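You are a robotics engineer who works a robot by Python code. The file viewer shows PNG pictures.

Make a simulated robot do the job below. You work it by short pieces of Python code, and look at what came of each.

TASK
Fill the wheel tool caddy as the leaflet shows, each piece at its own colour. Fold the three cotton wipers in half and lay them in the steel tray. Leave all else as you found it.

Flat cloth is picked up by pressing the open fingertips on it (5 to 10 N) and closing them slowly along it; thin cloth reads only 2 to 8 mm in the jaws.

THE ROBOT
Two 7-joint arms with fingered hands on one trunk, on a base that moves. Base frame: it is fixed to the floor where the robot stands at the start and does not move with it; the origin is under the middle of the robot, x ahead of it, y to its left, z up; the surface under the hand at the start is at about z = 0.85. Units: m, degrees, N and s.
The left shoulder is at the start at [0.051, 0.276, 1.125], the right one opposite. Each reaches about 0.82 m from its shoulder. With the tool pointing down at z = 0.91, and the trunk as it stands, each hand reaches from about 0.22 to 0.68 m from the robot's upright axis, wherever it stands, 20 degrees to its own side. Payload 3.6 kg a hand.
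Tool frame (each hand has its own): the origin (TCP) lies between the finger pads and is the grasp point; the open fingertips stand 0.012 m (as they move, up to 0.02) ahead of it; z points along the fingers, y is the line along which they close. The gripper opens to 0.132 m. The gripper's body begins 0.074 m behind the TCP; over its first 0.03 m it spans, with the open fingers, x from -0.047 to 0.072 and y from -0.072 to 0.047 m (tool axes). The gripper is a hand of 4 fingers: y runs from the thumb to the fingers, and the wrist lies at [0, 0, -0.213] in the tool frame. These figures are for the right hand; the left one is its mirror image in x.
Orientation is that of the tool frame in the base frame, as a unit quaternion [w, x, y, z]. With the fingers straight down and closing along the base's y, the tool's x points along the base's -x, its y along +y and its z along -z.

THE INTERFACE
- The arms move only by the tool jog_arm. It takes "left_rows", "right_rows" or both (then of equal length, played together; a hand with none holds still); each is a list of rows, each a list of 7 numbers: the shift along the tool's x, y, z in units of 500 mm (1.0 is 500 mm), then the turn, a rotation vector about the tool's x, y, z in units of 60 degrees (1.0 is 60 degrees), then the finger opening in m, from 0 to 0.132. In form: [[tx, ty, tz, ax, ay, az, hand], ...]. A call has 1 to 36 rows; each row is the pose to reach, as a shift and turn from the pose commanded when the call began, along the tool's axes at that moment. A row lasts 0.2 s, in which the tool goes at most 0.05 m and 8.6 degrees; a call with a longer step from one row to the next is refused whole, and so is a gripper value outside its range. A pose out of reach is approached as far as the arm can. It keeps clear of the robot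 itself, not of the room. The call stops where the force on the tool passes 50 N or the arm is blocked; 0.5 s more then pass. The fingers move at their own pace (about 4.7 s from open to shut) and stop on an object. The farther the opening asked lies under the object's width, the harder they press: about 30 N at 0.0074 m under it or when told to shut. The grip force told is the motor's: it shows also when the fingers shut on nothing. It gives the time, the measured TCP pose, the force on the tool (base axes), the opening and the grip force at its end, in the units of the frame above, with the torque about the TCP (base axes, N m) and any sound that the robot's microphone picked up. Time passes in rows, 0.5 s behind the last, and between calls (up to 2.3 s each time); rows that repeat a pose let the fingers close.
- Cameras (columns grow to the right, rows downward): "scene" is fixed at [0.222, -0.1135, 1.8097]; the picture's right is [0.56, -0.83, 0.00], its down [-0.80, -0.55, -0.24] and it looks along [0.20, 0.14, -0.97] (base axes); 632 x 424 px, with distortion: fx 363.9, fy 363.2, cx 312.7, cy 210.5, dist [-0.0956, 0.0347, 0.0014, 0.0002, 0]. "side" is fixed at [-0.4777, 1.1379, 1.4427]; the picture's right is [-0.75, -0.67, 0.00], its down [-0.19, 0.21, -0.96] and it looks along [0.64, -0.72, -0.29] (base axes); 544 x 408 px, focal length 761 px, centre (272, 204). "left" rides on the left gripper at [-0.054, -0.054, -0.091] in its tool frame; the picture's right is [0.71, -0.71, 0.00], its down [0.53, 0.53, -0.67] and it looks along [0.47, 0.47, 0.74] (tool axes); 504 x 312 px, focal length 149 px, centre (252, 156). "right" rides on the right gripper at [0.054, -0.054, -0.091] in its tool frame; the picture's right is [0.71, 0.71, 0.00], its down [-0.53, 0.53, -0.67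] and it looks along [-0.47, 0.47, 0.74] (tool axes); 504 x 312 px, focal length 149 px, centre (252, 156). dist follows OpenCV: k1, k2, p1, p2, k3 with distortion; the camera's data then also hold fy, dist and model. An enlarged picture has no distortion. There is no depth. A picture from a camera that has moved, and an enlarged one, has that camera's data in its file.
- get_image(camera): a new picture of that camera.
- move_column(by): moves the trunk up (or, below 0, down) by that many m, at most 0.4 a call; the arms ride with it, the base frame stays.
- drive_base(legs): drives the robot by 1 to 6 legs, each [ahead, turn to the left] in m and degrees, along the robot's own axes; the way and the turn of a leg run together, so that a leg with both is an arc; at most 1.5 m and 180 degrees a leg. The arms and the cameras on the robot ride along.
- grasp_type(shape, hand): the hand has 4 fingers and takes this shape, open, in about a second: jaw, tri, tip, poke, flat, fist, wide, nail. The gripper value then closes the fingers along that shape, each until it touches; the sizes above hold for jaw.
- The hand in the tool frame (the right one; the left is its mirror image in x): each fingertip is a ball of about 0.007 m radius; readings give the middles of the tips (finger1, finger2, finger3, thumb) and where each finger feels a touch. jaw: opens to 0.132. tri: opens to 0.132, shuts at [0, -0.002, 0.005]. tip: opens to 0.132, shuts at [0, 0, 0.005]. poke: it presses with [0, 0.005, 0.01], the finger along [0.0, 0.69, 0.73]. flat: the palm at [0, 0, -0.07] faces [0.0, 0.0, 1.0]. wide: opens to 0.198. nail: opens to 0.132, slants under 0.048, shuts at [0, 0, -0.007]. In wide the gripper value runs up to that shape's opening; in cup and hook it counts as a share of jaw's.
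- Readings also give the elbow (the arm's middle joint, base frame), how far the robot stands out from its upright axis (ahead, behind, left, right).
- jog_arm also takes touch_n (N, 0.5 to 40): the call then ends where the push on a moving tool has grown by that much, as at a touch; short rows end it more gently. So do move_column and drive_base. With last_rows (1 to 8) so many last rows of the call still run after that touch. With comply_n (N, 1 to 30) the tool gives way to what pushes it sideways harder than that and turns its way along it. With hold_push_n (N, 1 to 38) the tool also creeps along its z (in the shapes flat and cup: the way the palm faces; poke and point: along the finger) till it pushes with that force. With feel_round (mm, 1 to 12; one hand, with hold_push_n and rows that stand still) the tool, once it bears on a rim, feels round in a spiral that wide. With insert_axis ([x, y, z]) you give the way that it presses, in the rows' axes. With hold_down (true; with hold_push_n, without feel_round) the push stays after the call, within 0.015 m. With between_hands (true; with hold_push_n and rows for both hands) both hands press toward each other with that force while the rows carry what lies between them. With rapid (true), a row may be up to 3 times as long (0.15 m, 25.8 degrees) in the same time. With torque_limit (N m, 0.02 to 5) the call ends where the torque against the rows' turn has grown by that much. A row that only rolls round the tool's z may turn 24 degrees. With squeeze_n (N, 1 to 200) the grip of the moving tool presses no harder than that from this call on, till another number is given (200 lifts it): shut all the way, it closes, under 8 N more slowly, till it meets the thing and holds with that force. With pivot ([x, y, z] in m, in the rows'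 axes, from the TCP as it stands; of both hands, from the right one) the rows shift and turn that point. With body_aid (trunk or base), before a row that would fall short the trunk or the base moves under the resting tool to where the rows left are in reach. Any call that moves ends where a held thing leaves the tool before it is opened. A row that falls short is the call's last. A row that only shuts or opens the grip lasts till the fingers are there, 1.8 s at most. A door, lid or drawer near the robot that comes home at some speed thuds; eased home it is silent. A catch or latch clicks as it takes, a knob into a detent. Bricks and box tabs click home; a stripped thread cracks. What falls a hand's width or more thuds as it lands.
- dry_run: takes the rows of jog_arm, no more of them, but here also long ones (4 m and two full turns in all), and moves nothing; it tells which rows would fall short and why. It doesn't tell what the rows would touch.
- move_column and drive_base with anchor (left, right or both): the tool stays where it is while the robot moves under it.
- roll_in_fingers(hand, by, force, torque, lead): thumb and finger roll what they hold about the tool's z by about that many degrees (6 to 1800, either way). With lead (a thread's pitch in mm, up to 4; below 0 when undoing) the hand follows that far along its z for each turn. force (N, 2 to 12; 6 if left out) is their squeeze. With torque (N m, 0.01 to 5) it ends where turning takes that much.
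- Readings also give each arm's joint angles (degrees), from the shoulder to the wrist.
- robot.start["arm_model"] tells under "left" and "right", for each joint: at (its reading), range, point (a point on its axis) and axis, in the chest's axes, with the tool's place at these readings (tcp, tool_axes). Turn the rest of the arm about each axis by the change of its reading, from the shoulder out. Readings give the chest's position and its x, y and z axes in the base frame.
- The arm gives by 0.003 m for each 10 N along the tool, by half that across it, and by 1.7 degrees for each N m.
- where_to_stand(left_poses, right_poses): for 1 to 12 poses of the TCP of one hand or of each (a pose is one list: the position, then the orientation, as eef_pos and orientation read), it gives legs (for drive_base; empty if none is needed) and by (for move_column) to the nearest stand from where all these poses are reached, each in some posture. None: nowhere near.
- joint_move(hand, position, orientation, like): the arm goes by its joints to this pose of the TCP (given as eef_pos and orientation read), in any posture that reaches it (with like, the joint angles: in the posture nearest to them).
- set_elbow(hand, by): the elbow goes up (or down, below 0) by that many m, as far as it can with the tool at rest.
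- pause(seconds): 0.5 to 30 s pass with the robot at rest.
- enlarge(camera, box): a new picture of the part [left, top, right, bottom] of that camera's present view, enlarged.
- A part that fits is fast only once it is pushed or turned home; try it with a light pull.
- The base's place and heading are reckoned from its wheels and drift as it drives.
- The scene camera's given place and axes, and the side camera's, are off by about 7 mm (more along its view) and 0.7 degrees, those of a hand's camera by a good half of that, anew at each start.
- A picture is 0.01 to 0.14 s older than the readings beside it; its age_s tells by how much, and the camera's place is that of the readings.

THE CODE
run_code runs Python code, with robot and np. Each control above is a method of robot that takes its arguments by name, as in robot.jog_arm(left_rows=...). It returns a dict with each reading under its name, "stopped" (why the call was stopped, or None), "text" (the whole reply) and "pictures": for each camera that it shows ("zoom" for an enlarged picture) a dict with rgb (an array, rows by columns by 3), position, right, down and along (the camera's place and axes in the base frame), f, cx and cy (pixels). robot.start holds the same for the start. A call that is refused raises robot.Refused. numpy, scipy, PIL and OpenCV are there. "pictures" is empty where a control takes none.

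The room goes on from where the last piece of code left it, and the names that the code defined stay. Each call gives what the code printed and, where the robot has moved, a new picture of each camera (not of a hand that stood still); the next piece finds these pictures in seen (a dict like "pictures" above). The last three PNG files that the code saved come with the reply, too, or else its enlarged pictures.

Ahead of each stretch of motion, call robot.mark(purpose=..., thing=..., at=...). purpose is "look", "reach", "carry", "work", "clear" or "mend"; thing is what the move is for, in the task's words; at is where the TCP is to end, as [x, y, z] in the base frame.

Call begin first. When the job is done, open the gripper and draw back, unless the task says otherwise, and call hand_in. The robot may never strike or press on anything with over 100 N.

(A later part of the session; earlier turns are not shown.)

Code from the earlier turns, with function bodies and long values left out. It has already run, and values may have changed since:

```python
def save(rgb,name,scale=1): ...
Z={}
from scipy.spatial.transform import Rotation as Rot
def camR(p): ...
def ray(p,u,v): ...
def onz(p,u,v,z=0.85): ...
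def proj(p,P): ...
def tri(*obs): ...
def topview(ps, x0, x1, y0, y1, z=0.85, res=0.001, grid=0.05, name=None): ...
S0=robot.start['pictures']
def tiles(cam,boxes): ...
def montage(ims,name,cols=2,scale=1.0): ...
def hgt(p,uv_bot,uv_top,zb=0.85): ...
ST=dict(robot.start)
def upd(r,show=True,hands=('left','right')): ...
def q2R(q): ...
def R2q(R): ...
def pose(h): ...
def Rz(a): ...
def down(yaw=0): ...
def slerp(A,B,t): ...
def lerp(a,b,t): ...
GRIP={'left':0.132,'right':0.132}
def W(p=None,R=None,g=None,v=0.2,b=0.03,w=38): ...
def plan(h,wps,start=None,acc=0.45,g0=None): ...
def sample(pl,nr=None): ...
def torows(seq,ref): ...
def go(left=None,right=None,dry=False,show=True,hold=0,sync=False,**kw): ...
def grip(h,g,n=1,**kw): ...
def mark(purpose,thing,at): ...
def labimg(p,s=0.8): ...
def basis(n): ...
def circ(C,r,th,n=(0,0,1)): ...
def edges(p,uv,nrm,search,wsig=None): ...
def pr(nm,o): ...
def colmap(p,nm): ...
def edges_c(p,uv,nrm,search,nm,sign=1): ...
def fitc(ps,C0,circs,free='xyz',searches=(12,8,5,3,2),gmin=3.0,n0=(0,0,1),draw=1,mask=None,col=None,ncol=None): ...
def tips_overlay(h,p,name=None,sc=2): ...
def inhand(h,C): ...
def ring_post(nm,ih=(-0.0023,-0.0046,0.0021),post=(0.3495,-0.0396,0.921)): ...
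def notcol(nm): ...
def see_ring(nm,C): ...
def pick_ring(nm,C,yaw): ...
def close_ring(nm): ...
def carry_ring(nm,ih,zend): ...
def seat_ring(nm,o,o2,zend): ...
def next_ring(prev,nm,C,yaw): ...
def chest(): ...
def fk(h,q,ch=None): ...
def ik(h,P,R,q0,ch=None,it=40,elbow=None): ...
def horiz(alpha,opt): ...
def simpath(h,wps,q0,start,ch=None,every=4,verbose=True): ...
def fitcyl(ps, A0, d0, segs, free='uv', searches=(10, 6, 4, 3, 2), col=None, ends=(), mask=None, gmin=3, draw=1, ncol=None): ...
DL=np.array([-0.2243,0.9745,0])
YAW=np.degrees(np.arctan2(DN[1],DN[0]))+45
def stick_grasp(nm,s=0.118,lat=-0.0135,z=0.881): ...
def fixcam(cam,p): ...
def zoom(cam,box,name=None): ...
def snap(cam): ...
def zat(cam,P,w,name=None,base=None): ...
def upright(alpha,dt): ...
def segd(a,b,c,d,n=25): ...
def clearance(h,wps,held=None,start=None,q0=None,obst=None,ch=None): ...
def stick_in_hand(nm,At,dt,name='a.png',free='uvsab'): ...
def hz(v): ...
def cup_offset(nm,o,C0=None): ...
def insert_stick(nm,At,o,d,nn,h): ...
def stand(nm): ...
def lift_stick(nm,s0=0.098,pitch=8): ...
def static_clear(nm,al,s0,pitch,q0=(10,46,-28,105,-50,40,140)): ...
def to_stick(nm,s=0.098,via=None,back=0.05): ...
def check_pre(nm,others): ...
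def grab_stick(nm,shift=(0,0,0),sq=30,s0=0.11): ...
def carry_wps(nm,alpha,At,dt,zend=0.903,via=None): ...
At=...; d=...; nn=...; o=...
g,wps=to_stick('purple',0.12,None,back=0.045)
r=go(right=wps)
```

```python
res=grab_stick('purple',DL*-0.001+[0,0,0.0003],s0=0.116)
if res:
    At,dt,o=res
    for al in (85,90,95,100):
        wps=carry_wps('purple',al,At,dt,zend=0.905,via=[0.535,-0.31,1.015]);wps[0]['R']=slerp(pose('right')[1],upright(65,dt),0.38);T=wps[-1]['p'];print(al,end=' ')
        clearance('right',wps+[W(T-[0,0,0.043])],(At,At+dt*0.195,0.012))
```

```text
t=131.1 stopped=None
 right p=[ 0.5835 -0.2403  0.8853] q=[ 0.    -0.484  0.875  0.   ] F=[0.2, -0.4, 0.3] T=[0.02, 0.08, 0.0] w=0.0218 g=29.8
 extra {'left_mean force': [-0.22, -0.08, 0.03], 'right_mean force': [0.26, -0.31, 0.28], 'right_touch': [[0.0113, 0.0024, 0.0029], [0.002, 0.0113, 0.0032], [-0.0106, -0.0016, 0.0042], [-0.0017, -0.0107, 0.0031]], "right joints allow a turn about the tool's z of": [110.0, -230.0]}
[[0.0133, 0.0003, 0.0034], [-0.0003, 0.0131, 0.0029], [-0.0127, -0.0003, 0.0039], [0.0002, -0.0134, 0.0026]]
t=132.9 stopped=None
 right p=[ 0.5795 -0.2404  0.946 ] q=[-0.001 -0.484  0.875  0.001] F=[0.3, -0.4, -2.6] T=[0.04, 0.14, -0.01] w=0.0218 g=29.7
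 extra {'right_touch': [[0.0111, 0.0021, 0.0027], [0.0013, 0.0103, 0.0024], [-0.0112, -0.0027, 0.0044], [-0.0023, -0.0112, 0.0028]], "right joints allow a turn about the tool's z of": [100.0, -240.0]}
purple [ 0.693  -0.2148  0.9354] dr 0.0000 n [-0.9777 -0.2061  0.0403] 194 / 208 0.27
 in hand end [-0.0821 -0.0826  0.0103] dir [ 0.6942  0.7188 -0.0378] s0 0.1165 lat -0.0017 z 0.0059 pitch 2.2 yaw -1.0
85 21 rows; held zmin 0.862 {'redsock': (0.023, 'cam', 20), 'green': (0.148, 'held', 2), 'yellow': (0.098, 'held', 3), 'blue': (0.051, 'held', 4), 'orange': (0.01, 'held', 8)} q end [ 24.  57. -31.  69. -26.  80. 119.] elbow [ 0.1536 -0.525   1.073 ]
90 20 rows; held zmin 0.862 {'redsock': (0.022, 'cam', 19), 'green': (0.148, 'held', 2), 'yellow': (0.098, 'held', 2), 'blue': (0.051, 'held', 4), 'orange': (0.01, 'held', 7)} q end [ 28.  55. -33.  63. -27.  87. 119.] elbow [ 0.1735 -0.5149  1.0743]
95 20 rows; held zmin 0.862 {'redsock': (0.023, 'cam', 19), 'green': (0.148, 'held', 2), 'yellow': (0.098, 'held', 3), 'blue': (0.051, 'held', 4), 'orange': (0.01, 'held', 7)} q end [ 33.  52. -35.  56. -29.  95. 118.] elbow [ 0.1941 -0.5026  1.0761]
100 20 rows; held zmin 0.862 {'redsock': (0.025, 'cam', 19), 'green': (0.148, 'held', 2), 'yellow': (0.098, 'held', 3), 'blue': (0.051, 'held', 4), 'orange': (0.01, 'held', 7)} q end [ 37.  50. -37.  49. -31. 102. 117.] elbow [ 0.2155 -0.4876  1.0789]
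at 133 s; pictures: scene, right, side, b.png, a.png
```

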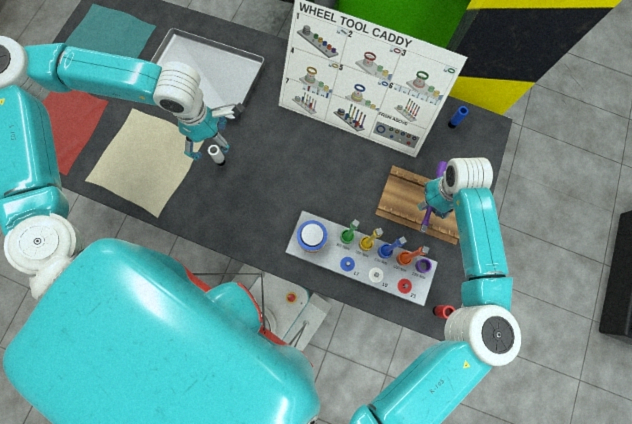

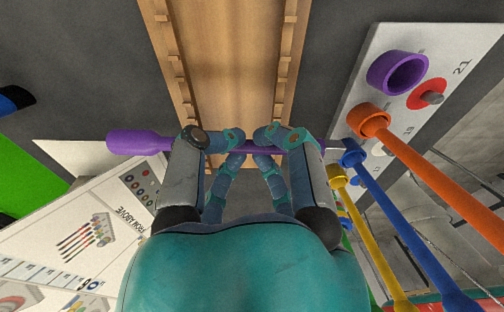

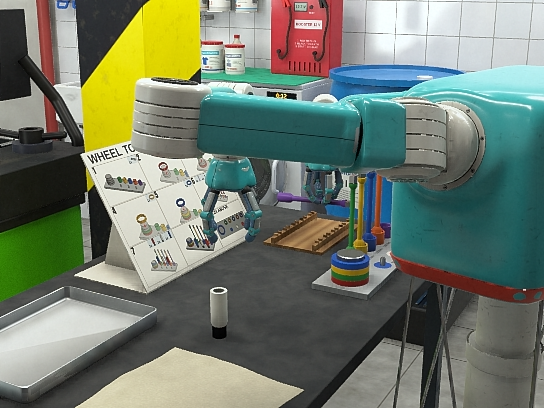

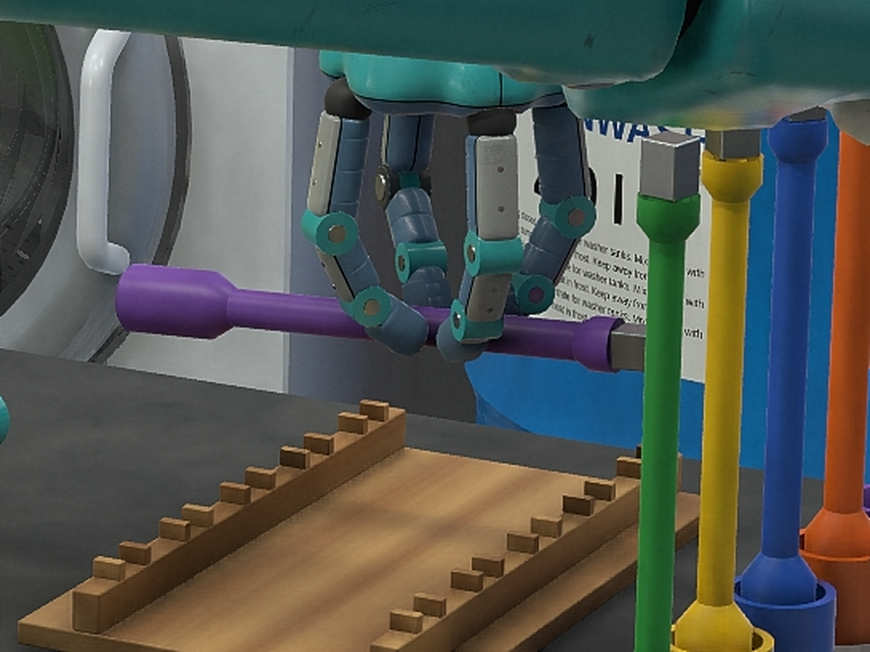

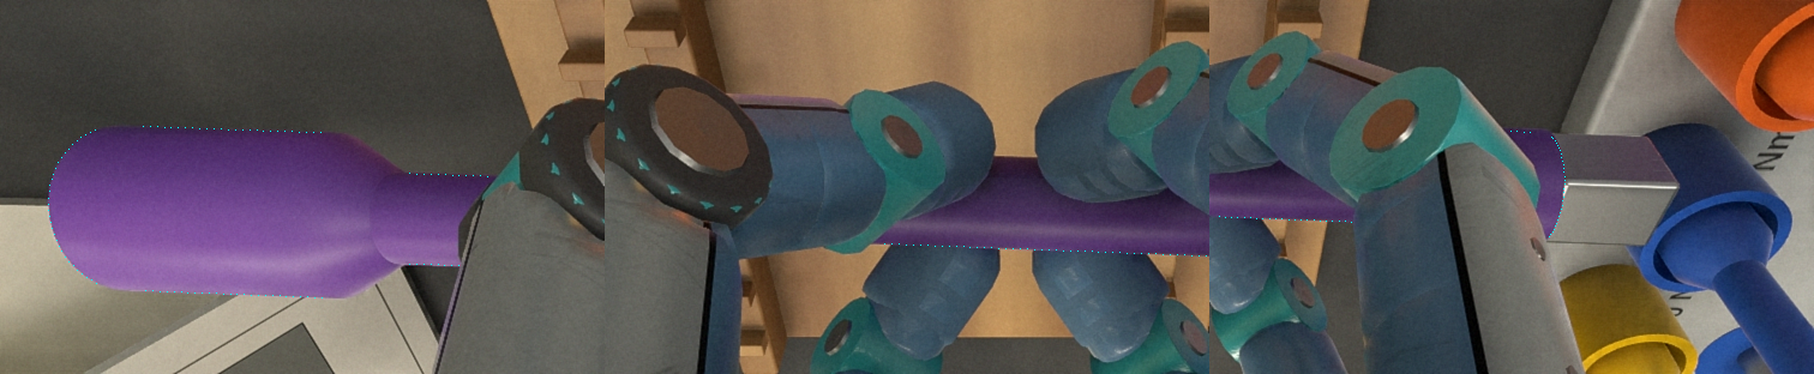

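```python
wps=carry_wps('purple',90,At,dt,zend=0.905,via=[0.55,-0.33,1.015]);wps[0]['R']=slerp(pose('right')[1],upright(62,dt),0.42);T=wps[-1]['p']
clearance('right',wps+[W(T-[0,0,0.043])],(At,At+dt*0.195,0.012))
rr=go(right=wps,dry=True)
if 'every row is in reach' in rr['text']:
    r=go(right=wps);print(r['right_joint angles'],r['right_elbow'])
    At,dt,o=stick_in_hand('purple',At,dt)
    d,nn,oc=cup_offset('purple',o);print(nn)
```

```text
20 rows; held zmin 0.862 {'redsock': (0.022, 'cam', 19), 'green': (0.151, 'held', 0), 'yellow': (0.103, 'held', 1), 'blue': (0.059, 'held', 2), 'orange': (0.026, 'held', 4)} q end [ 28.  54. -31.  63. -29.  88. 120.] elbow [ 0.1724 -0.513   1.0705]
19 rows: every row is in reach
right fingertips at the last pose, as now bent (base frame): [[0.44, -0.316, 1.03], [0.458, -0.316, 1.03], [0.458, -0.315, 1.012], [0.439, -0.316, 1.011]]
t=137.2 stopped=None
 right p=[ 0.4487 -0.3185  1.0209] q=[-0.26   0.267  0.668  0.644] F=[0.2, -0.4, -2.3] T=[-0.06, 0.02, 0.02] w=0.0220 g=30.2
 extra {'right_touch': [[0.0115, 0.0016, 0.0025], [0.0019, 0.0113, 0.0033], [-0.0118, -0.0021, 0.0034], [-0.0019, -0.0099, 0.0026]], "right joints allow a turn about the tool's z of": [60.0, -320.0]}
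[26.8, 57.5, -27.5, 70.1, -27.8, 85.7, 125.5] [0.1641, -0.5267, 1.0851]
purple [ 0.4494 -0.3169  0.9028] dr 0.0000 n [-0.0143  0.0253  0.9996] 179 / 186 0.23
 in hand end [-0.0821 -0.0847  0.0057] dir [ 0.7019  0.7122 -0.0098] s0 0.1180 lat 0.0010 z 0.0046 pitch 0.6 yaw -0.4
cup [ 0.4494 -0.3133  0.8912] dr 0.0000 n [0. 0. 1.] 114 / 129 0.25
side stick [ 0.4434 -0.2922  0.903 ] dr 0.0000 n [0.0012 0.     1.    ] 145 / 176 0.39
right-only [ 0.      0.0036 -0.0116] side lateral 0.0022 (right says 0.0020) combined [0.0002 0.0038] side height 0.0125 tilt side 0.001 right 0.002
[-0.0148  0.0247  1.    ]
at 137 s; pictures: scene, right, side, a.png, b.png
```

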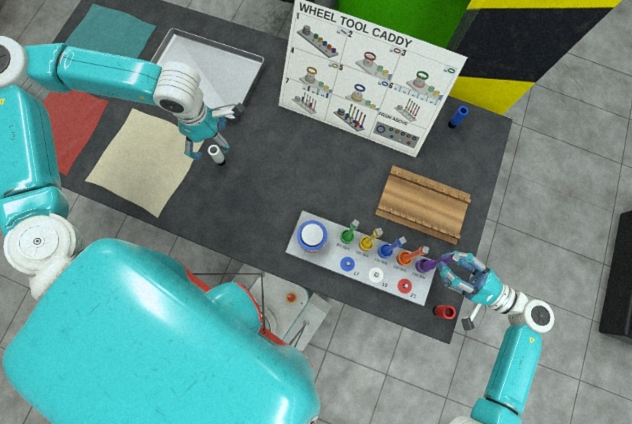

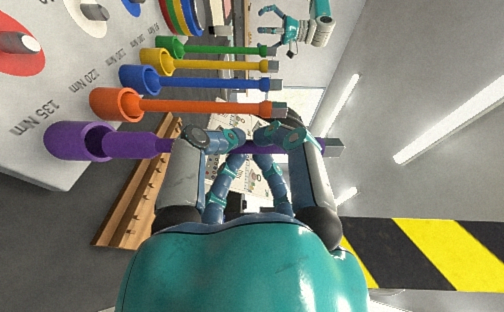

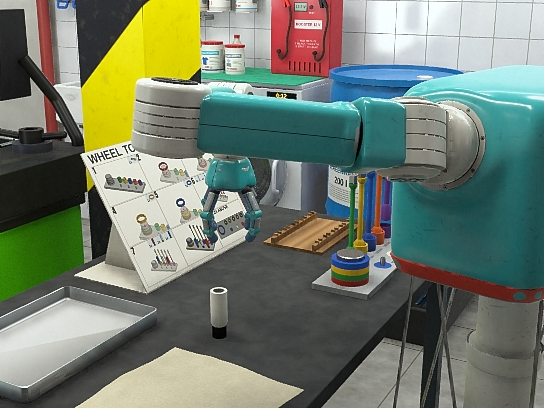

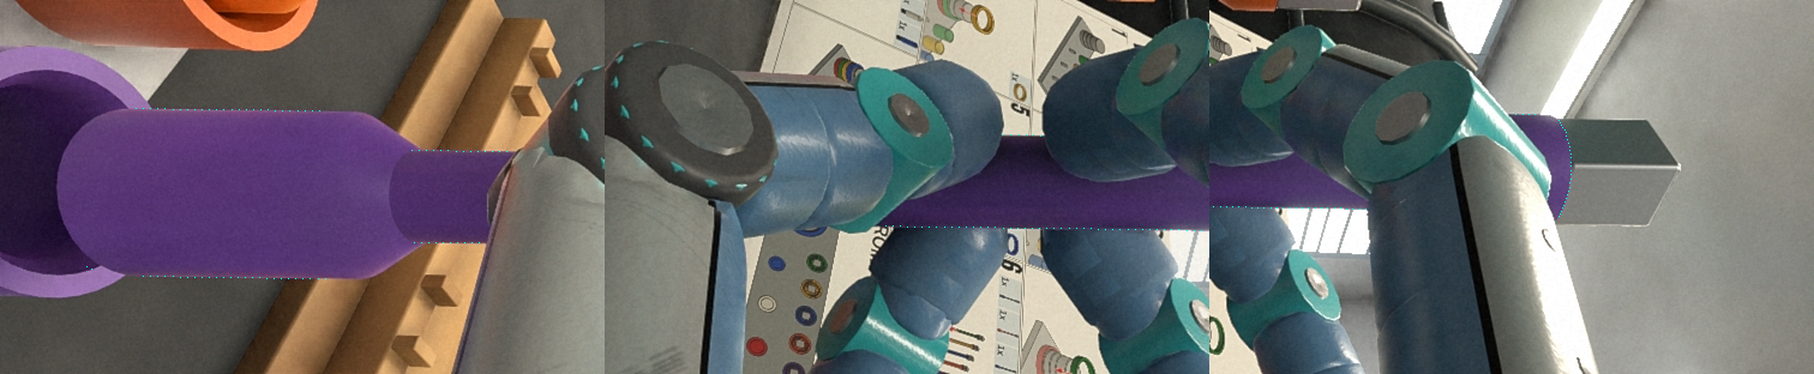

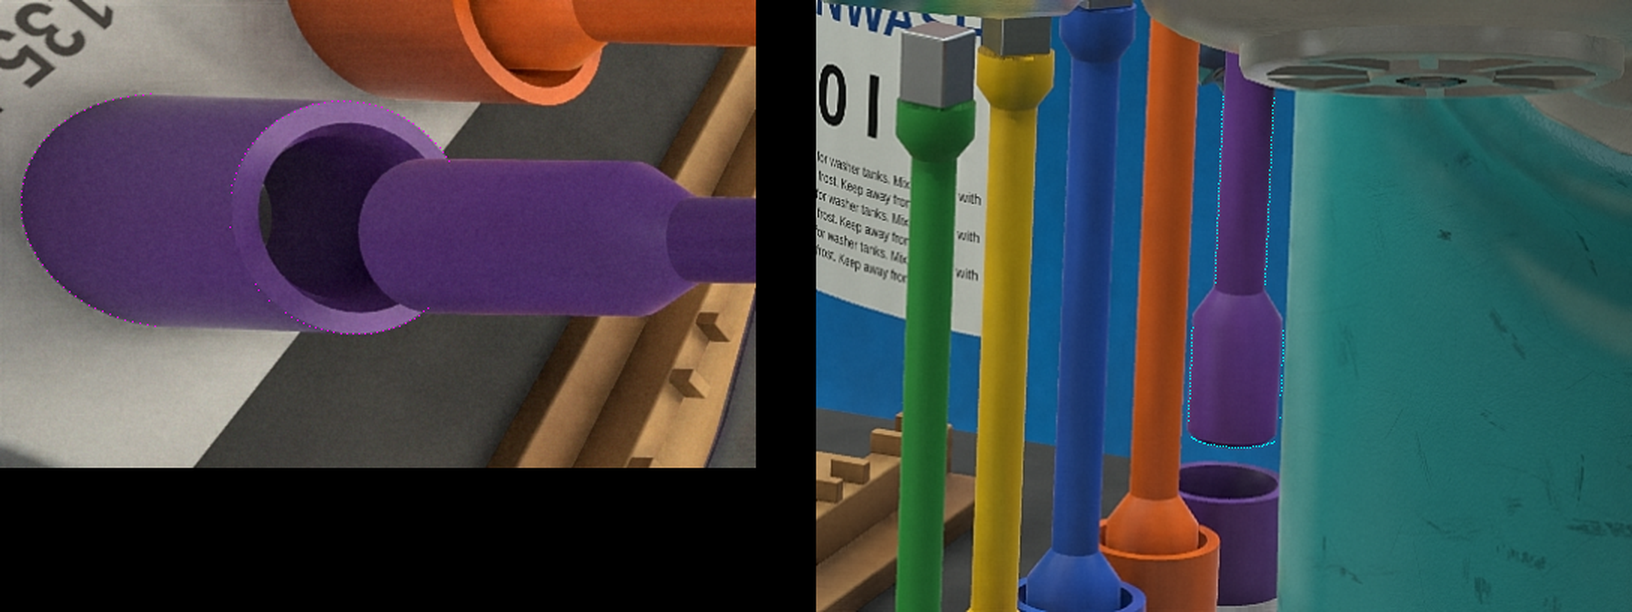

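```python
r=insert_stick('purple',At,o,d,nn,0.0122)
stand('purple')
PEG={}
ims=[]
for nm,C in dict(blue=[0.3491,-0.1361,0.862],white=[0.3666,-0.2126,0.862],red=[0.384,-0.289,0.862]).items():
    p=zat('scene',C,90,None,S0['scene']);oo=fitc(p,C,[(0,0.019,'all')],'xyr',searches=(10,6,4,2));pr(nm,oo);PEG[nm]=oo['C'];ims.append(p['_ov'][110:310,216:416])
for nm,C in dict(red=[0.379,-0.396,0.9],white=[0.385,0.31,0.9],blue=[0.865,-0.17,0.9]).items():
    p=zat('scene',C,90,None,S0['scene']);Z['sk'+nm]=p;ims.append(p['rgb'][110:310,216:416])
montage(ims,'c.png',3,2.5)
```

```text
t=139.8 stopped=stopped in row 10 (right hand): the force on the tool changed by as much as was asked; the commanded pose now lies on the row's line, as far along as the tool got
 right p=[ 0.4502 -0.318   0.9814] q=[-0.267  0.27   0.66   0.648] F=[0.0, -0.3, -1.7] T=[-0.03, 0.02, 0.02] w=0.0220 g=29.7
 extra {'right_touch': [[0.0111, 0.0025, 0.0025], [0.0023, 0.0108, 0.0033], [-0.0106, -0.0016, 0.0035], [-0.0017, -0.0111, 0.0033]], "right joints allow a turn about the tool's z of": [60.0, -310.0], 'stopped in row 10 (right hand)': "the force on the tool changed by as much as was asked; the commanded pose now lies on the row's line, as far along as the tool got"}
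sank below rim 0.02724967349244556
blue [ 0.3489 -0.1359  0.862 ] dr 0.0001 n [0. 0. 1.] 120 / 120 0.04
white [ 0.3666 -0.2125  0.862 ] dr 0.0001 n [0. 0. 1.] 120 / 120 0.04
red [ 0.3843 -0.289   0.862 ] dr 0.0001 n [0. 0. 1.] 120 / 120 0.06
at 140 s; pictures: scene, right, side, a.png, b.png, c.png
```

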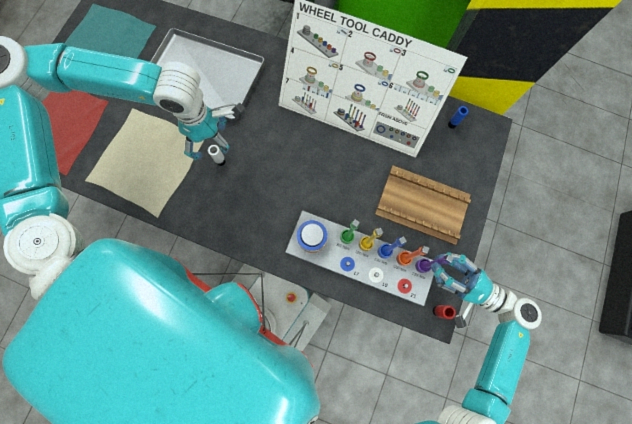

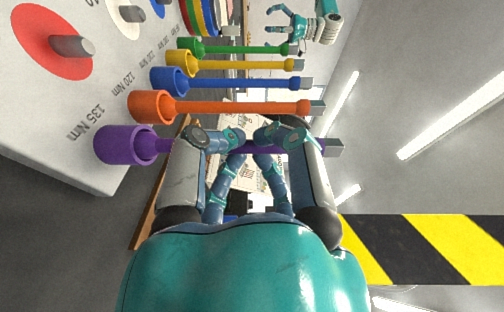

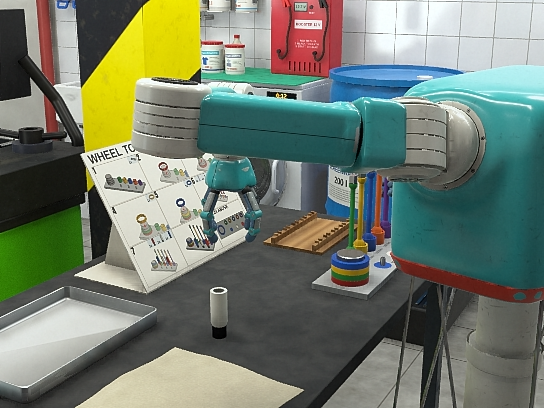

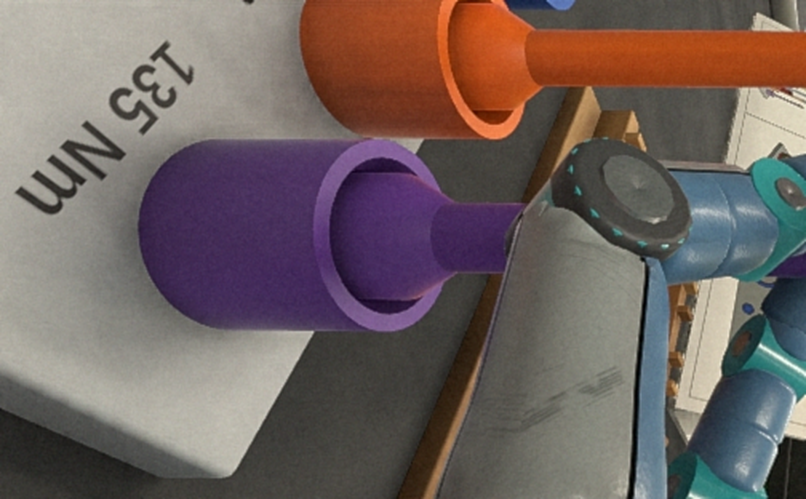

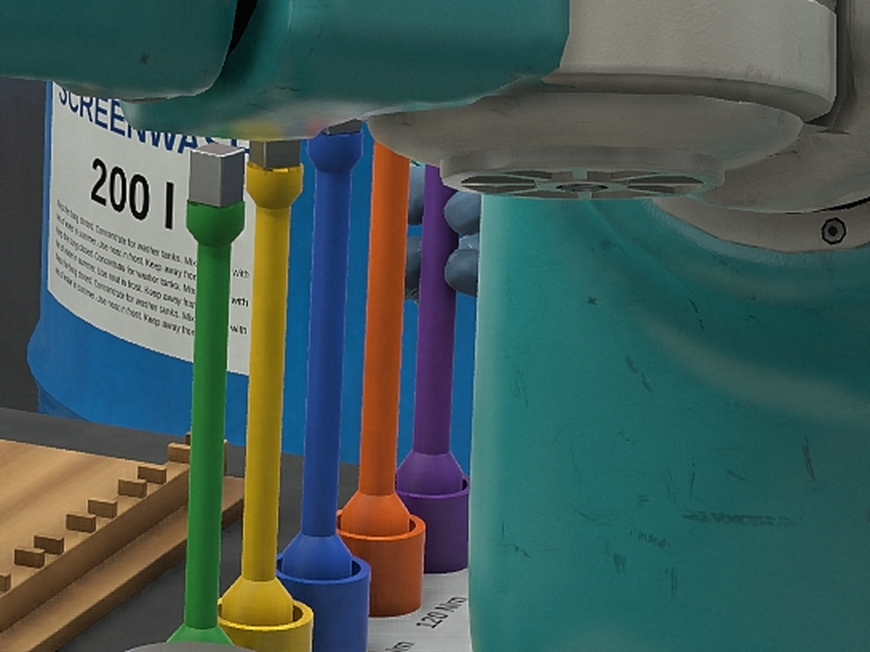

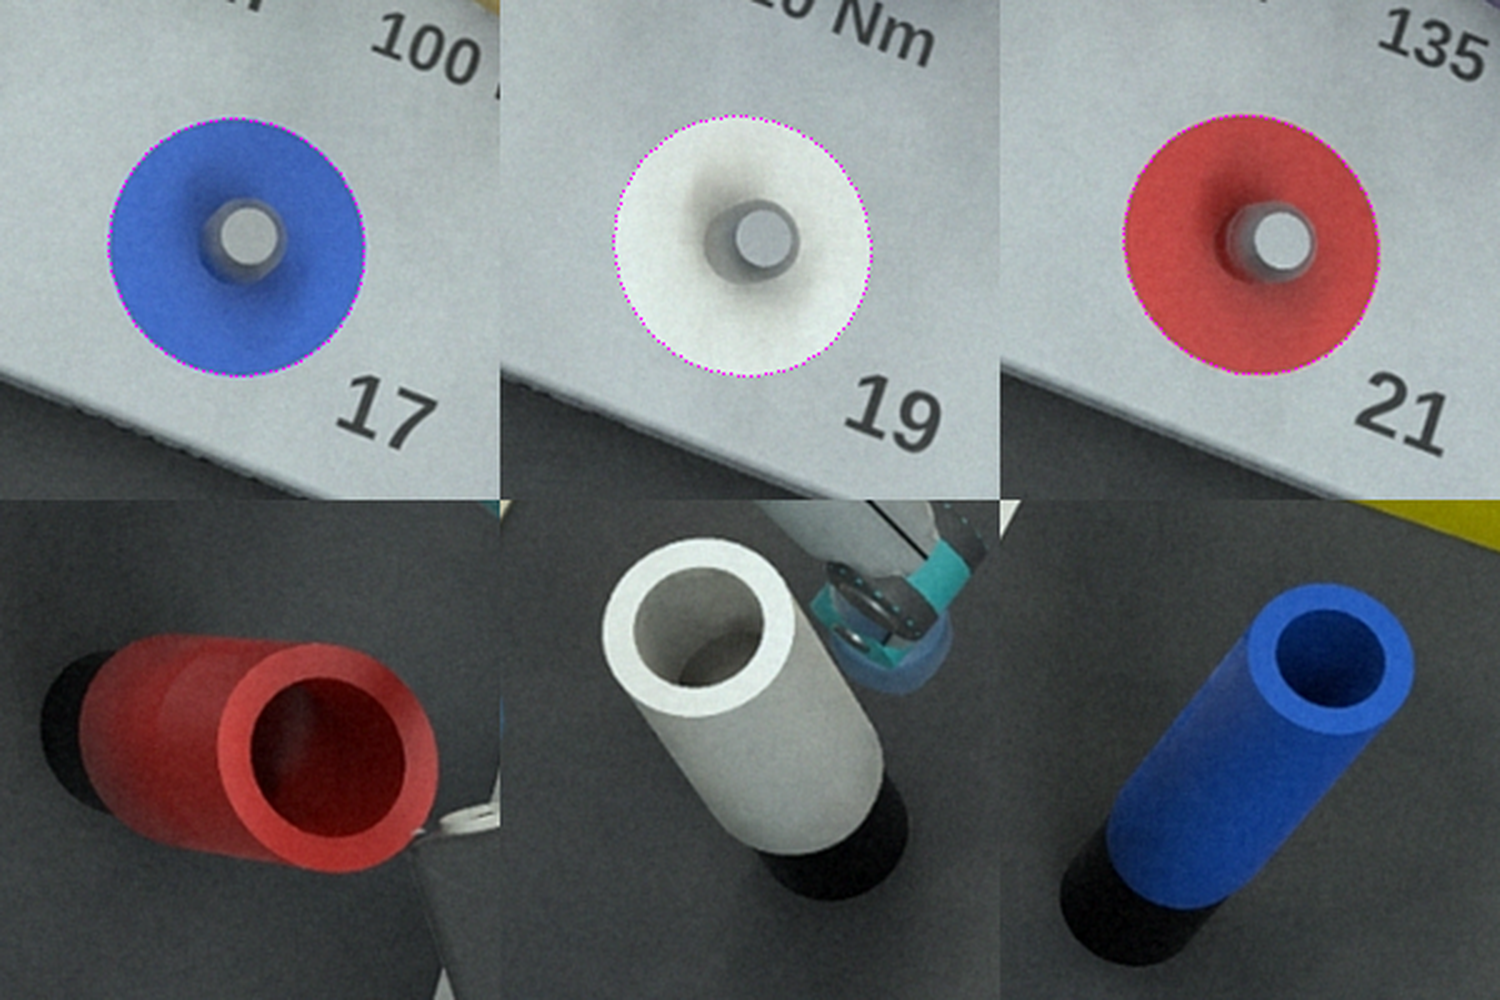

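```python
SK={};ims=[]
for nm,(u,v),r0 in(('red',(328,757-500),0.0153),('white',(698-500,627-500),0.0143),('blue',(1330-1000,659-500),0.0133)):
    p=Z['sk'+nm];C=onz(p,216+u/2.5,110+v/2.5,0.935)
    oo=fitc(p,C,[(0,r0,'all')],'xyr',searches=(4,3,2));oi=fitc(p,oo['C'],[(0,r0-0.0046,'all')],'r',searches=(3,2))
    SK[nm]=dict(C=oo['C'],r=r0+oo['dr'],ri=r0-0.0046+oi['dr']);print(nm,SK[nm],oo['inl'],oi['inl'])
    fitc(p,oo['C'],[(0,SK[nm]['r'],'all'),(-0.085,0.0124,'near')],'xyz',searches=(3,2));ims.append(p['_ov'][110:310,216:416])
montage(ims,'c.png',3,2.5)
def sock_circ(nm): return [(0,SK[nm]['r'],'all'),(0,SK[nm]['ri'],'all'),(-0.085,0.0124,'near')]
pl=zat('left',[0.378,0.292,0.9],90)
ow=fitc(pl,[0.378,0.292,0.936],sock_circ('white')[:1],'xy',searches=(30,20,12,6,3,2),col='white',draw=0)
ow=fitc(pl,ow['C'],sock_circ('white'),'xyz',searches=(5,4,3,2));pr('white L',ow);save(pl['_ov'],'a.png',1.6)
def tilted(yaw,az,th):
    a=np.radians(az);return Rot.from_rotvec(np.array([np.sin(a),-np.cos(a),0])*np.radians(th))*down(yaw)
print(tilted(0,-50,12).apply([0,0,1]))
PEGA={nm:np.array([*(C[:2]+[-0.002,-0.014]),0.8625]) for nm,C in PEG.items()}
for yaw in(-32,-122):
    Rw=tilted(yaw,-45,12);print('yaw',yaw)
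    q,st=simpath('left',[W([0.378,0.292,0.98],Rw),W([0.378,0.292,0.916])],ST['left_joint angles'],pose('left'),every=50)
    q,st=simpath('left',[W([0.378,0.292,1.0]),W([0.31,-0.1,1.02]),W(PEGA['white']+[0,0,0.1]),W(PEGA['white']+[0,0,0.065])],q,st,every=8)
```

```text
red {'C': array([ 0.3787, -0.3961,  0.935 ]), 'r': np.float64(0.015568161783982777), 'ri': np.float64(0.010894023581632878)} 118 120
white {'C': array([0.39  , 0.3153, 0.935 ]), 'r': np.float64(0.014770271421963443), 'ri': np.float64(0.00999457939317518)} 120 120
blue {'C': array([ 0.8656, -0.1708,  0.935 ]), 'r': np.float64(0.013682940096985898), 'ri': np.float64(0.008931113019116478)} 116 120
white L [0.3838 0.2981 0.9324] dr 0.0000 n [0. 0. 1.] 242 / 277 0.12
[ 0.1336 -0.1593 -0.9781]
yaw -32
7 [  59   77  -77  125 -108   60  -58] err 0.0000 elb [0.197 0.55  1.224] wr [0.347 0.323 1.124]
7 [  79   48  -74  130 -103   80  -24] err 0.0000 elb [0.32  0.421 1.234] wr [0.314 0.132 1.218]
15 [  91   -5  -76   74 -105   78  -24] err 0.0000 elb [0.319 0.134 1.213] wr [ 0.316 -0.155  1.189]
18 [  89  -17  -79   52 -105   72  -34] err 0.0000 elb [0.283 0.086 1.184] wr [ 0.333 -0.195  1.136]
yaw -122
19 [  60   77  -80  125 -108   59 -147] err 0.0000 elb [0.199 0.549 1.229] wr [0.347 0.323 1.124]
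7 [  80   48  -75  130 -103   78 -113] err 0.0000 elb [0.321 0.421 1.241] wr [0.314 0.132 1.218]
15 [  92   -5  -77   74 -103   77 -114] err 0.0000 elb [0.319 0.133 1.217] wr [ 0.316 -0.155  1.189]
18 [  89  -17  -80   52 -104   71 -124] err 0.0000 elb [0.283 0.085 1.186] wr [ 0.333 -0.195  1.136]
at 140 s; pictures: c.png, a.png
```

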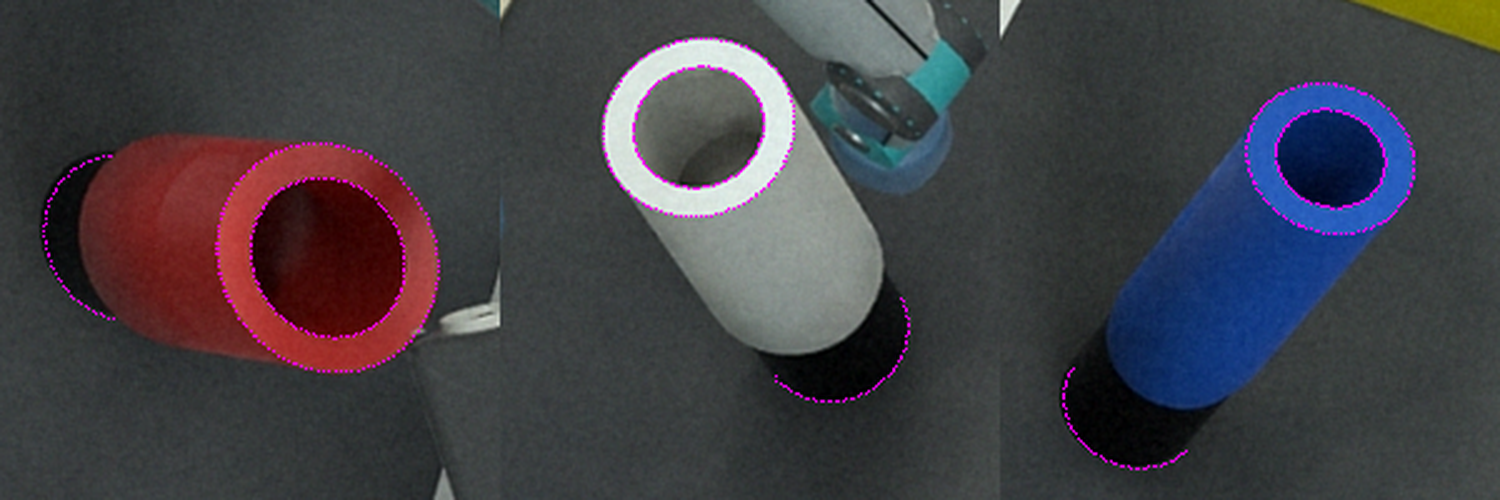

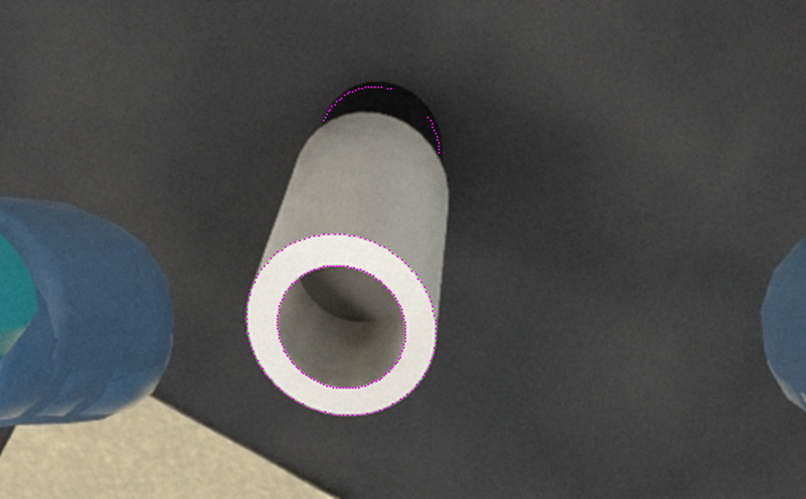

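```python
SK['red'].update(r=0.0155,ri=0.0109);SK['white'].update(r=0.0146,ri=0.0101);SK['blue'].update(r=0.0136,ri=0.009)
gR=np.array([0.3785,-0.4105,0.917]);RR=down(YAW)
RW=tilted(-32,-45,14);gW=np.array([0.384,0.2965,0.912])-RW.apply([0,0,0.005])
P,R=pose('right');GRIP['right']=0.04
wR=[W(P+[0,-0.05,0.025],R,0.04,v=0.12,b=0.03),W([0.40,-0.405,1.02],slerp(R,RR,0.6),0.06,b=0.06),W(gR+[0,0,0.055],RR,v=0.15,b=0.02),W(gR,v=0.07)]
wL=[W(gW+[0,0,0.06],RW,0.06,v=0.1,b=0.03),W(gW,v=0.06)]
clearance('right',wR[1:3],start=(wR[0]['p'],R))
rr=go(right=wR,left=wL,dry=True,sync=True)
if 'every row is in reach' in rr['text']:
    mark('clear','purple torque stick',wR[0]['p'])
    grip('right',0.04)
    mark('reach','red and white sockets',gR)
    r=go(right=wR,left=wL,sync=True)
    def see_sock(h,nm,top,n0=(0,0,1),free='xyz',w=110):
        p=zat(h,np.array(top)-np.array(n0)*0.02,w)
        o=fitc(p,top,sock_circ(nm)[:1],'xy',searches=(25,16,10,6,3,2),col=nm,draw=0,n0=n0)
        o=fitc(p,o['C'],sock_circ(nm),free,searches=(6,5,4,3,2),n0=n0);pr(nm,o);print('  top in hand',inhand(h,o['C']));return o,p
    o1,p1=see_sock('right','red',[0.3785,-0.4105,0.936]);o2,p2=see_sock('left','white',[0.384,0.2965,0.936])
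    montage([p1['_ov'],p2['_ov']],'a.png',2,1.7)
```

```text
19 rows; held zmin 9.000 {'redsock': (0.027, 'f1', 18), 'green': (0.231, 'f0', 0), 'yellow': (0.179, 'f0', 0), 'blue': (0.128, 'f0', 0), 'orange': (0.077, 'f1', 4), 'purple': (0.025, 'f1', 3)} q end [ 34.  80. -36. 115. -97.  88.  72.] elbow [ 0.14   -0.5742  1.1961]
24 rows: every row is in reach
left fingertips at the last pose, as now bent (base frame): [[0.419, 0.275, 0.921], [0.406, 0.331, 0.909], [0.35, 0.317, 0.902], [0.362, 0.261, 0.914]]
right fingertips at the last pose, as now bent (base frame): [[0.372, -0.422, 0.913], [0.368, -0.404, 0.913], [0.386, -0.4, 0.913], [0.39, -0.418, 0.913]]
t=141.1 stopped=None
 right p=[ 0.4509 -0.3181  0.9808] q=[-0.267  0.27   0.66   0.648] F=[0.1, -0.5, 0.1] T=[-0.02, 0.01, 0.0] w=0.0414 g=0.0
 extra {'left_mean force': [-0.56, 0.26, 0.23], 'right_mean force': [0.13, -0.51, -0.04], "right joints allow a turn about the tool's z of": [60.0, -310.0]}
t=146.3 stopped=None
 left p=[0.3832 0.2969 0.9166] q=[ 0.104  0.272  0.955 -0.06 ] F=[-0.5, 0.3, 0.4] T=[-0.04, -0.05, -0.01] w=0.0592 g=0.2
 right p=[ 0.3784 -0.4106  0.9174] q=[ 0.    -0.485  0.875  0.002] F=[0.2, -0.5, 0.3] T=[0.05, 0.03, 0.0] w=0.0601 g=0.0
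 extra {"left joints allow a turn about the tool's z of": [110.0, -240.0], "right joints allow a turn about the tool's z of": [100.0, -240.0]}
red [ 0.3779 -0.4095  0.9354] dr 0.0000 n [0. 0. 1.] 231 / 233 0.15
  top in hand [-0.0007  0.0011 -0.018 ]
white [0.3867 0.297  0.9345] dr 0.0000 n [0. 0. 1.] 202 / 242 0.53
  top in hand [-0.007   0.0009 -0.0168]
at 146 s; pictures: scene, right, left, side, a.png
```

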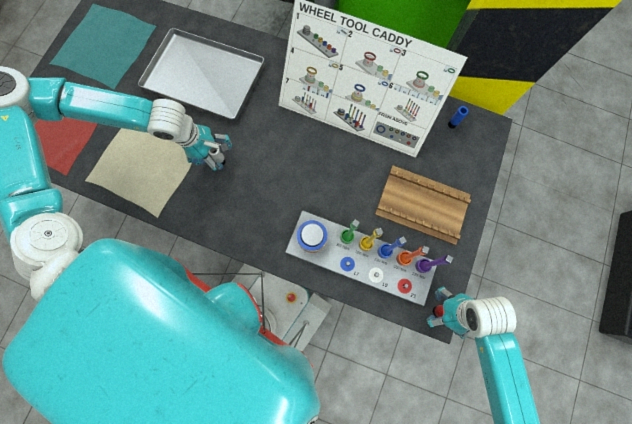

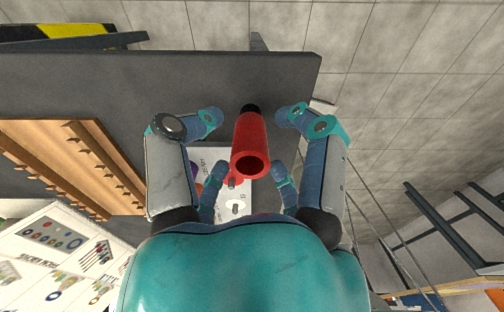

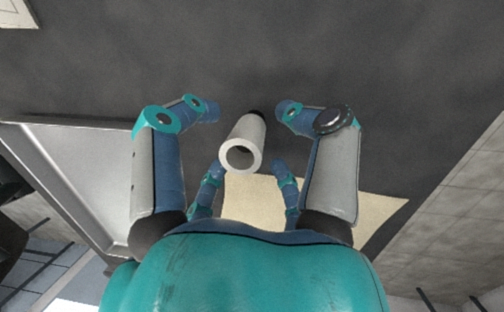

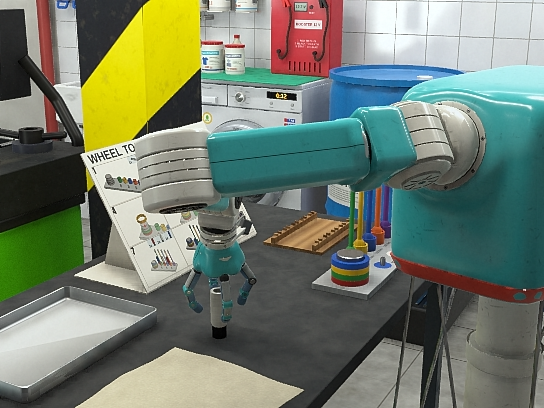

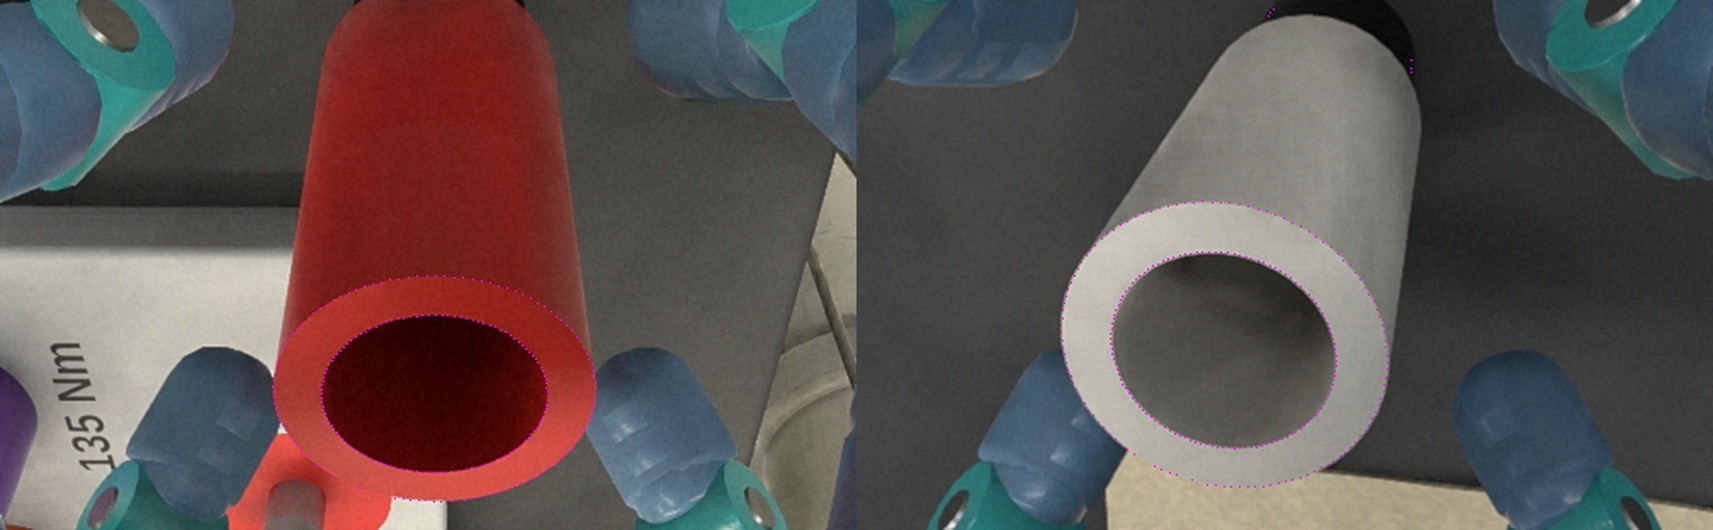

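```python
def crow(h,shift): return [float(x) for x in pose(h)[1].inv().apply(shift)/0.5]+[0,0,0]
a=crow('right',[-0.0005,0.001,0]);b=crow('left',[0.0022,0.001,0])
r=upd(robot.jog_arm(right_rows=[a+[0.054],a+[0.016],a+[0.016]],left_rows=[b+[0.054],b+[0.014],b+[0.014]],squeeze_n=15));GRIP.update(right=0.016,left=0.014)
print(r['left_fingertips'],r['right_fingertips'])
def sock_in_hand(h,nm,Tt,nt,name=None):
    P,R=pose(h);top=P+R.apply(Tt);n0=R.apply(nt)
    p=zat(h,top-n0*0.03,150)
    o=fitc(p,top,sock_circ(nm)[:1],'xy',searches=(20,14,10,6,3,2),col=nm if nm!='blue' else None,draw=0,n0=n0)
    o=fitc(p,o['C'],sock_circ(nm)[:2],'xyz',searches=(5,4,3,2),n0=n0,draw=0)
    best=None
    for a,b in[(0,0),(.04,0),(-.04,0),(0,.04),(0,-.04)]:
        oo=fitc(p,o['C'],sock_circ(nm),'xyzt',searches=(8,6,4,3,2),n0=n0+[a,b,0],draw=0)
        if best is None or oo['inl']>best['inl']: best=oo
    o=fitc(p,best['C'],sock_circ(nm),'xyzt',searches=(3,2),n0=best['n']);pr(nm,o)
    Tt=R.inv().apply(o['C']-P);nt=R.inv().apply(o['n']);print('  top',Tt,'axis',nt,'bottom',o['C']-0.085*o['n'])
    return Tt,nt,o,p
TtR,ntR,o1,p1=sock_in_hand('right','red',[0,0,-0.018],[0,0,-1]);TtL,ntL,o2,p2=sock_in_hand('left','white',[-0.005,0.001,-0.017],pose('left')[1].inv().apply([0,0,1]))
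montage([p1['_ov'],p2['_ov']],'a.png',2,1.7);zat('side',[0.385,0.305,0.9],120,'b.png',S0['side']);
```

```text
t=148.3 stopped=None
 left p=[0.3853 0.2984 0.9161] q=[ 0.104  0.271  0.955 -0.06 ] F=[-0.7, 0.2, 0.2] T=[0.02, -0.05, 0.02] w=0.0247 g=15.1
 right p=[ 0.3779 -0.4096  0.916 ] q=[ 0.    -0.485  0.875  0.002] F=[0.2, -0.2, 0.3] T=[0.03, 0.03, 0.0] w=0.0283 g=14.8
 extra {'left_mean force': [-0.42, 0.15, 0.52], 'left_touch': [[-0.0152, 0.0006, 0.0036], [0.0, 0.014, 0.0053], [0.0148, 0.0, 0.0045], [-0.0009, -0.0141, 0.004]], 'right_mean force': [0.38, -0.26, 0.2], 'right_touch': [[0.0157, 0.0006, 0.0042], [-0.0005, 0.0147, 0.0041], [-0.0142, 0.0001, 0.0041], [0.0006, -0.0145, 0.0054]], "left joints allow a turn about the tool's z of": [110.0, -240.0], "right joints allow a turn about the tool's z of": [100.0, -240.0]}
[[-0.0182, 0.0001, 0.0052], [-0.0002, 0.0181, 0.0047], [0.0181, -0.0002, 0.0044], [0.0, -0.0186, 0.0054]] [[0.0186, 0.0, 0.0039], [0.0003, 0.0191, 0.0033], [-0.0189, 0.0007, 0.0037], [0.0001, -0.0188, 0.0053]]
red [ 0.3782 -0.4096  0.9357] dr 0.0000 n [0.0009 0.0013 1.    ] 289 / 290 0.13
  top [-0.0002 -0.0002 -0.0197] axis [-0.0035  0.0034 -1.    ] bottom [ 0.3781 -0.4097  0.8507]
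white [0.3861 0.2983 0.9352] dr 0.0000 n [-0.0168  0.0378  0.9991] 274 / 282 0.34
  top [-0.0051 -0.0008 -0.0184] axis [-0.1979 -0.0351 -0.9796] bottom [0.3875 0.2951 0.8503]
at 148 s; pictures: scene, right, left, side, a.png, b.png
```

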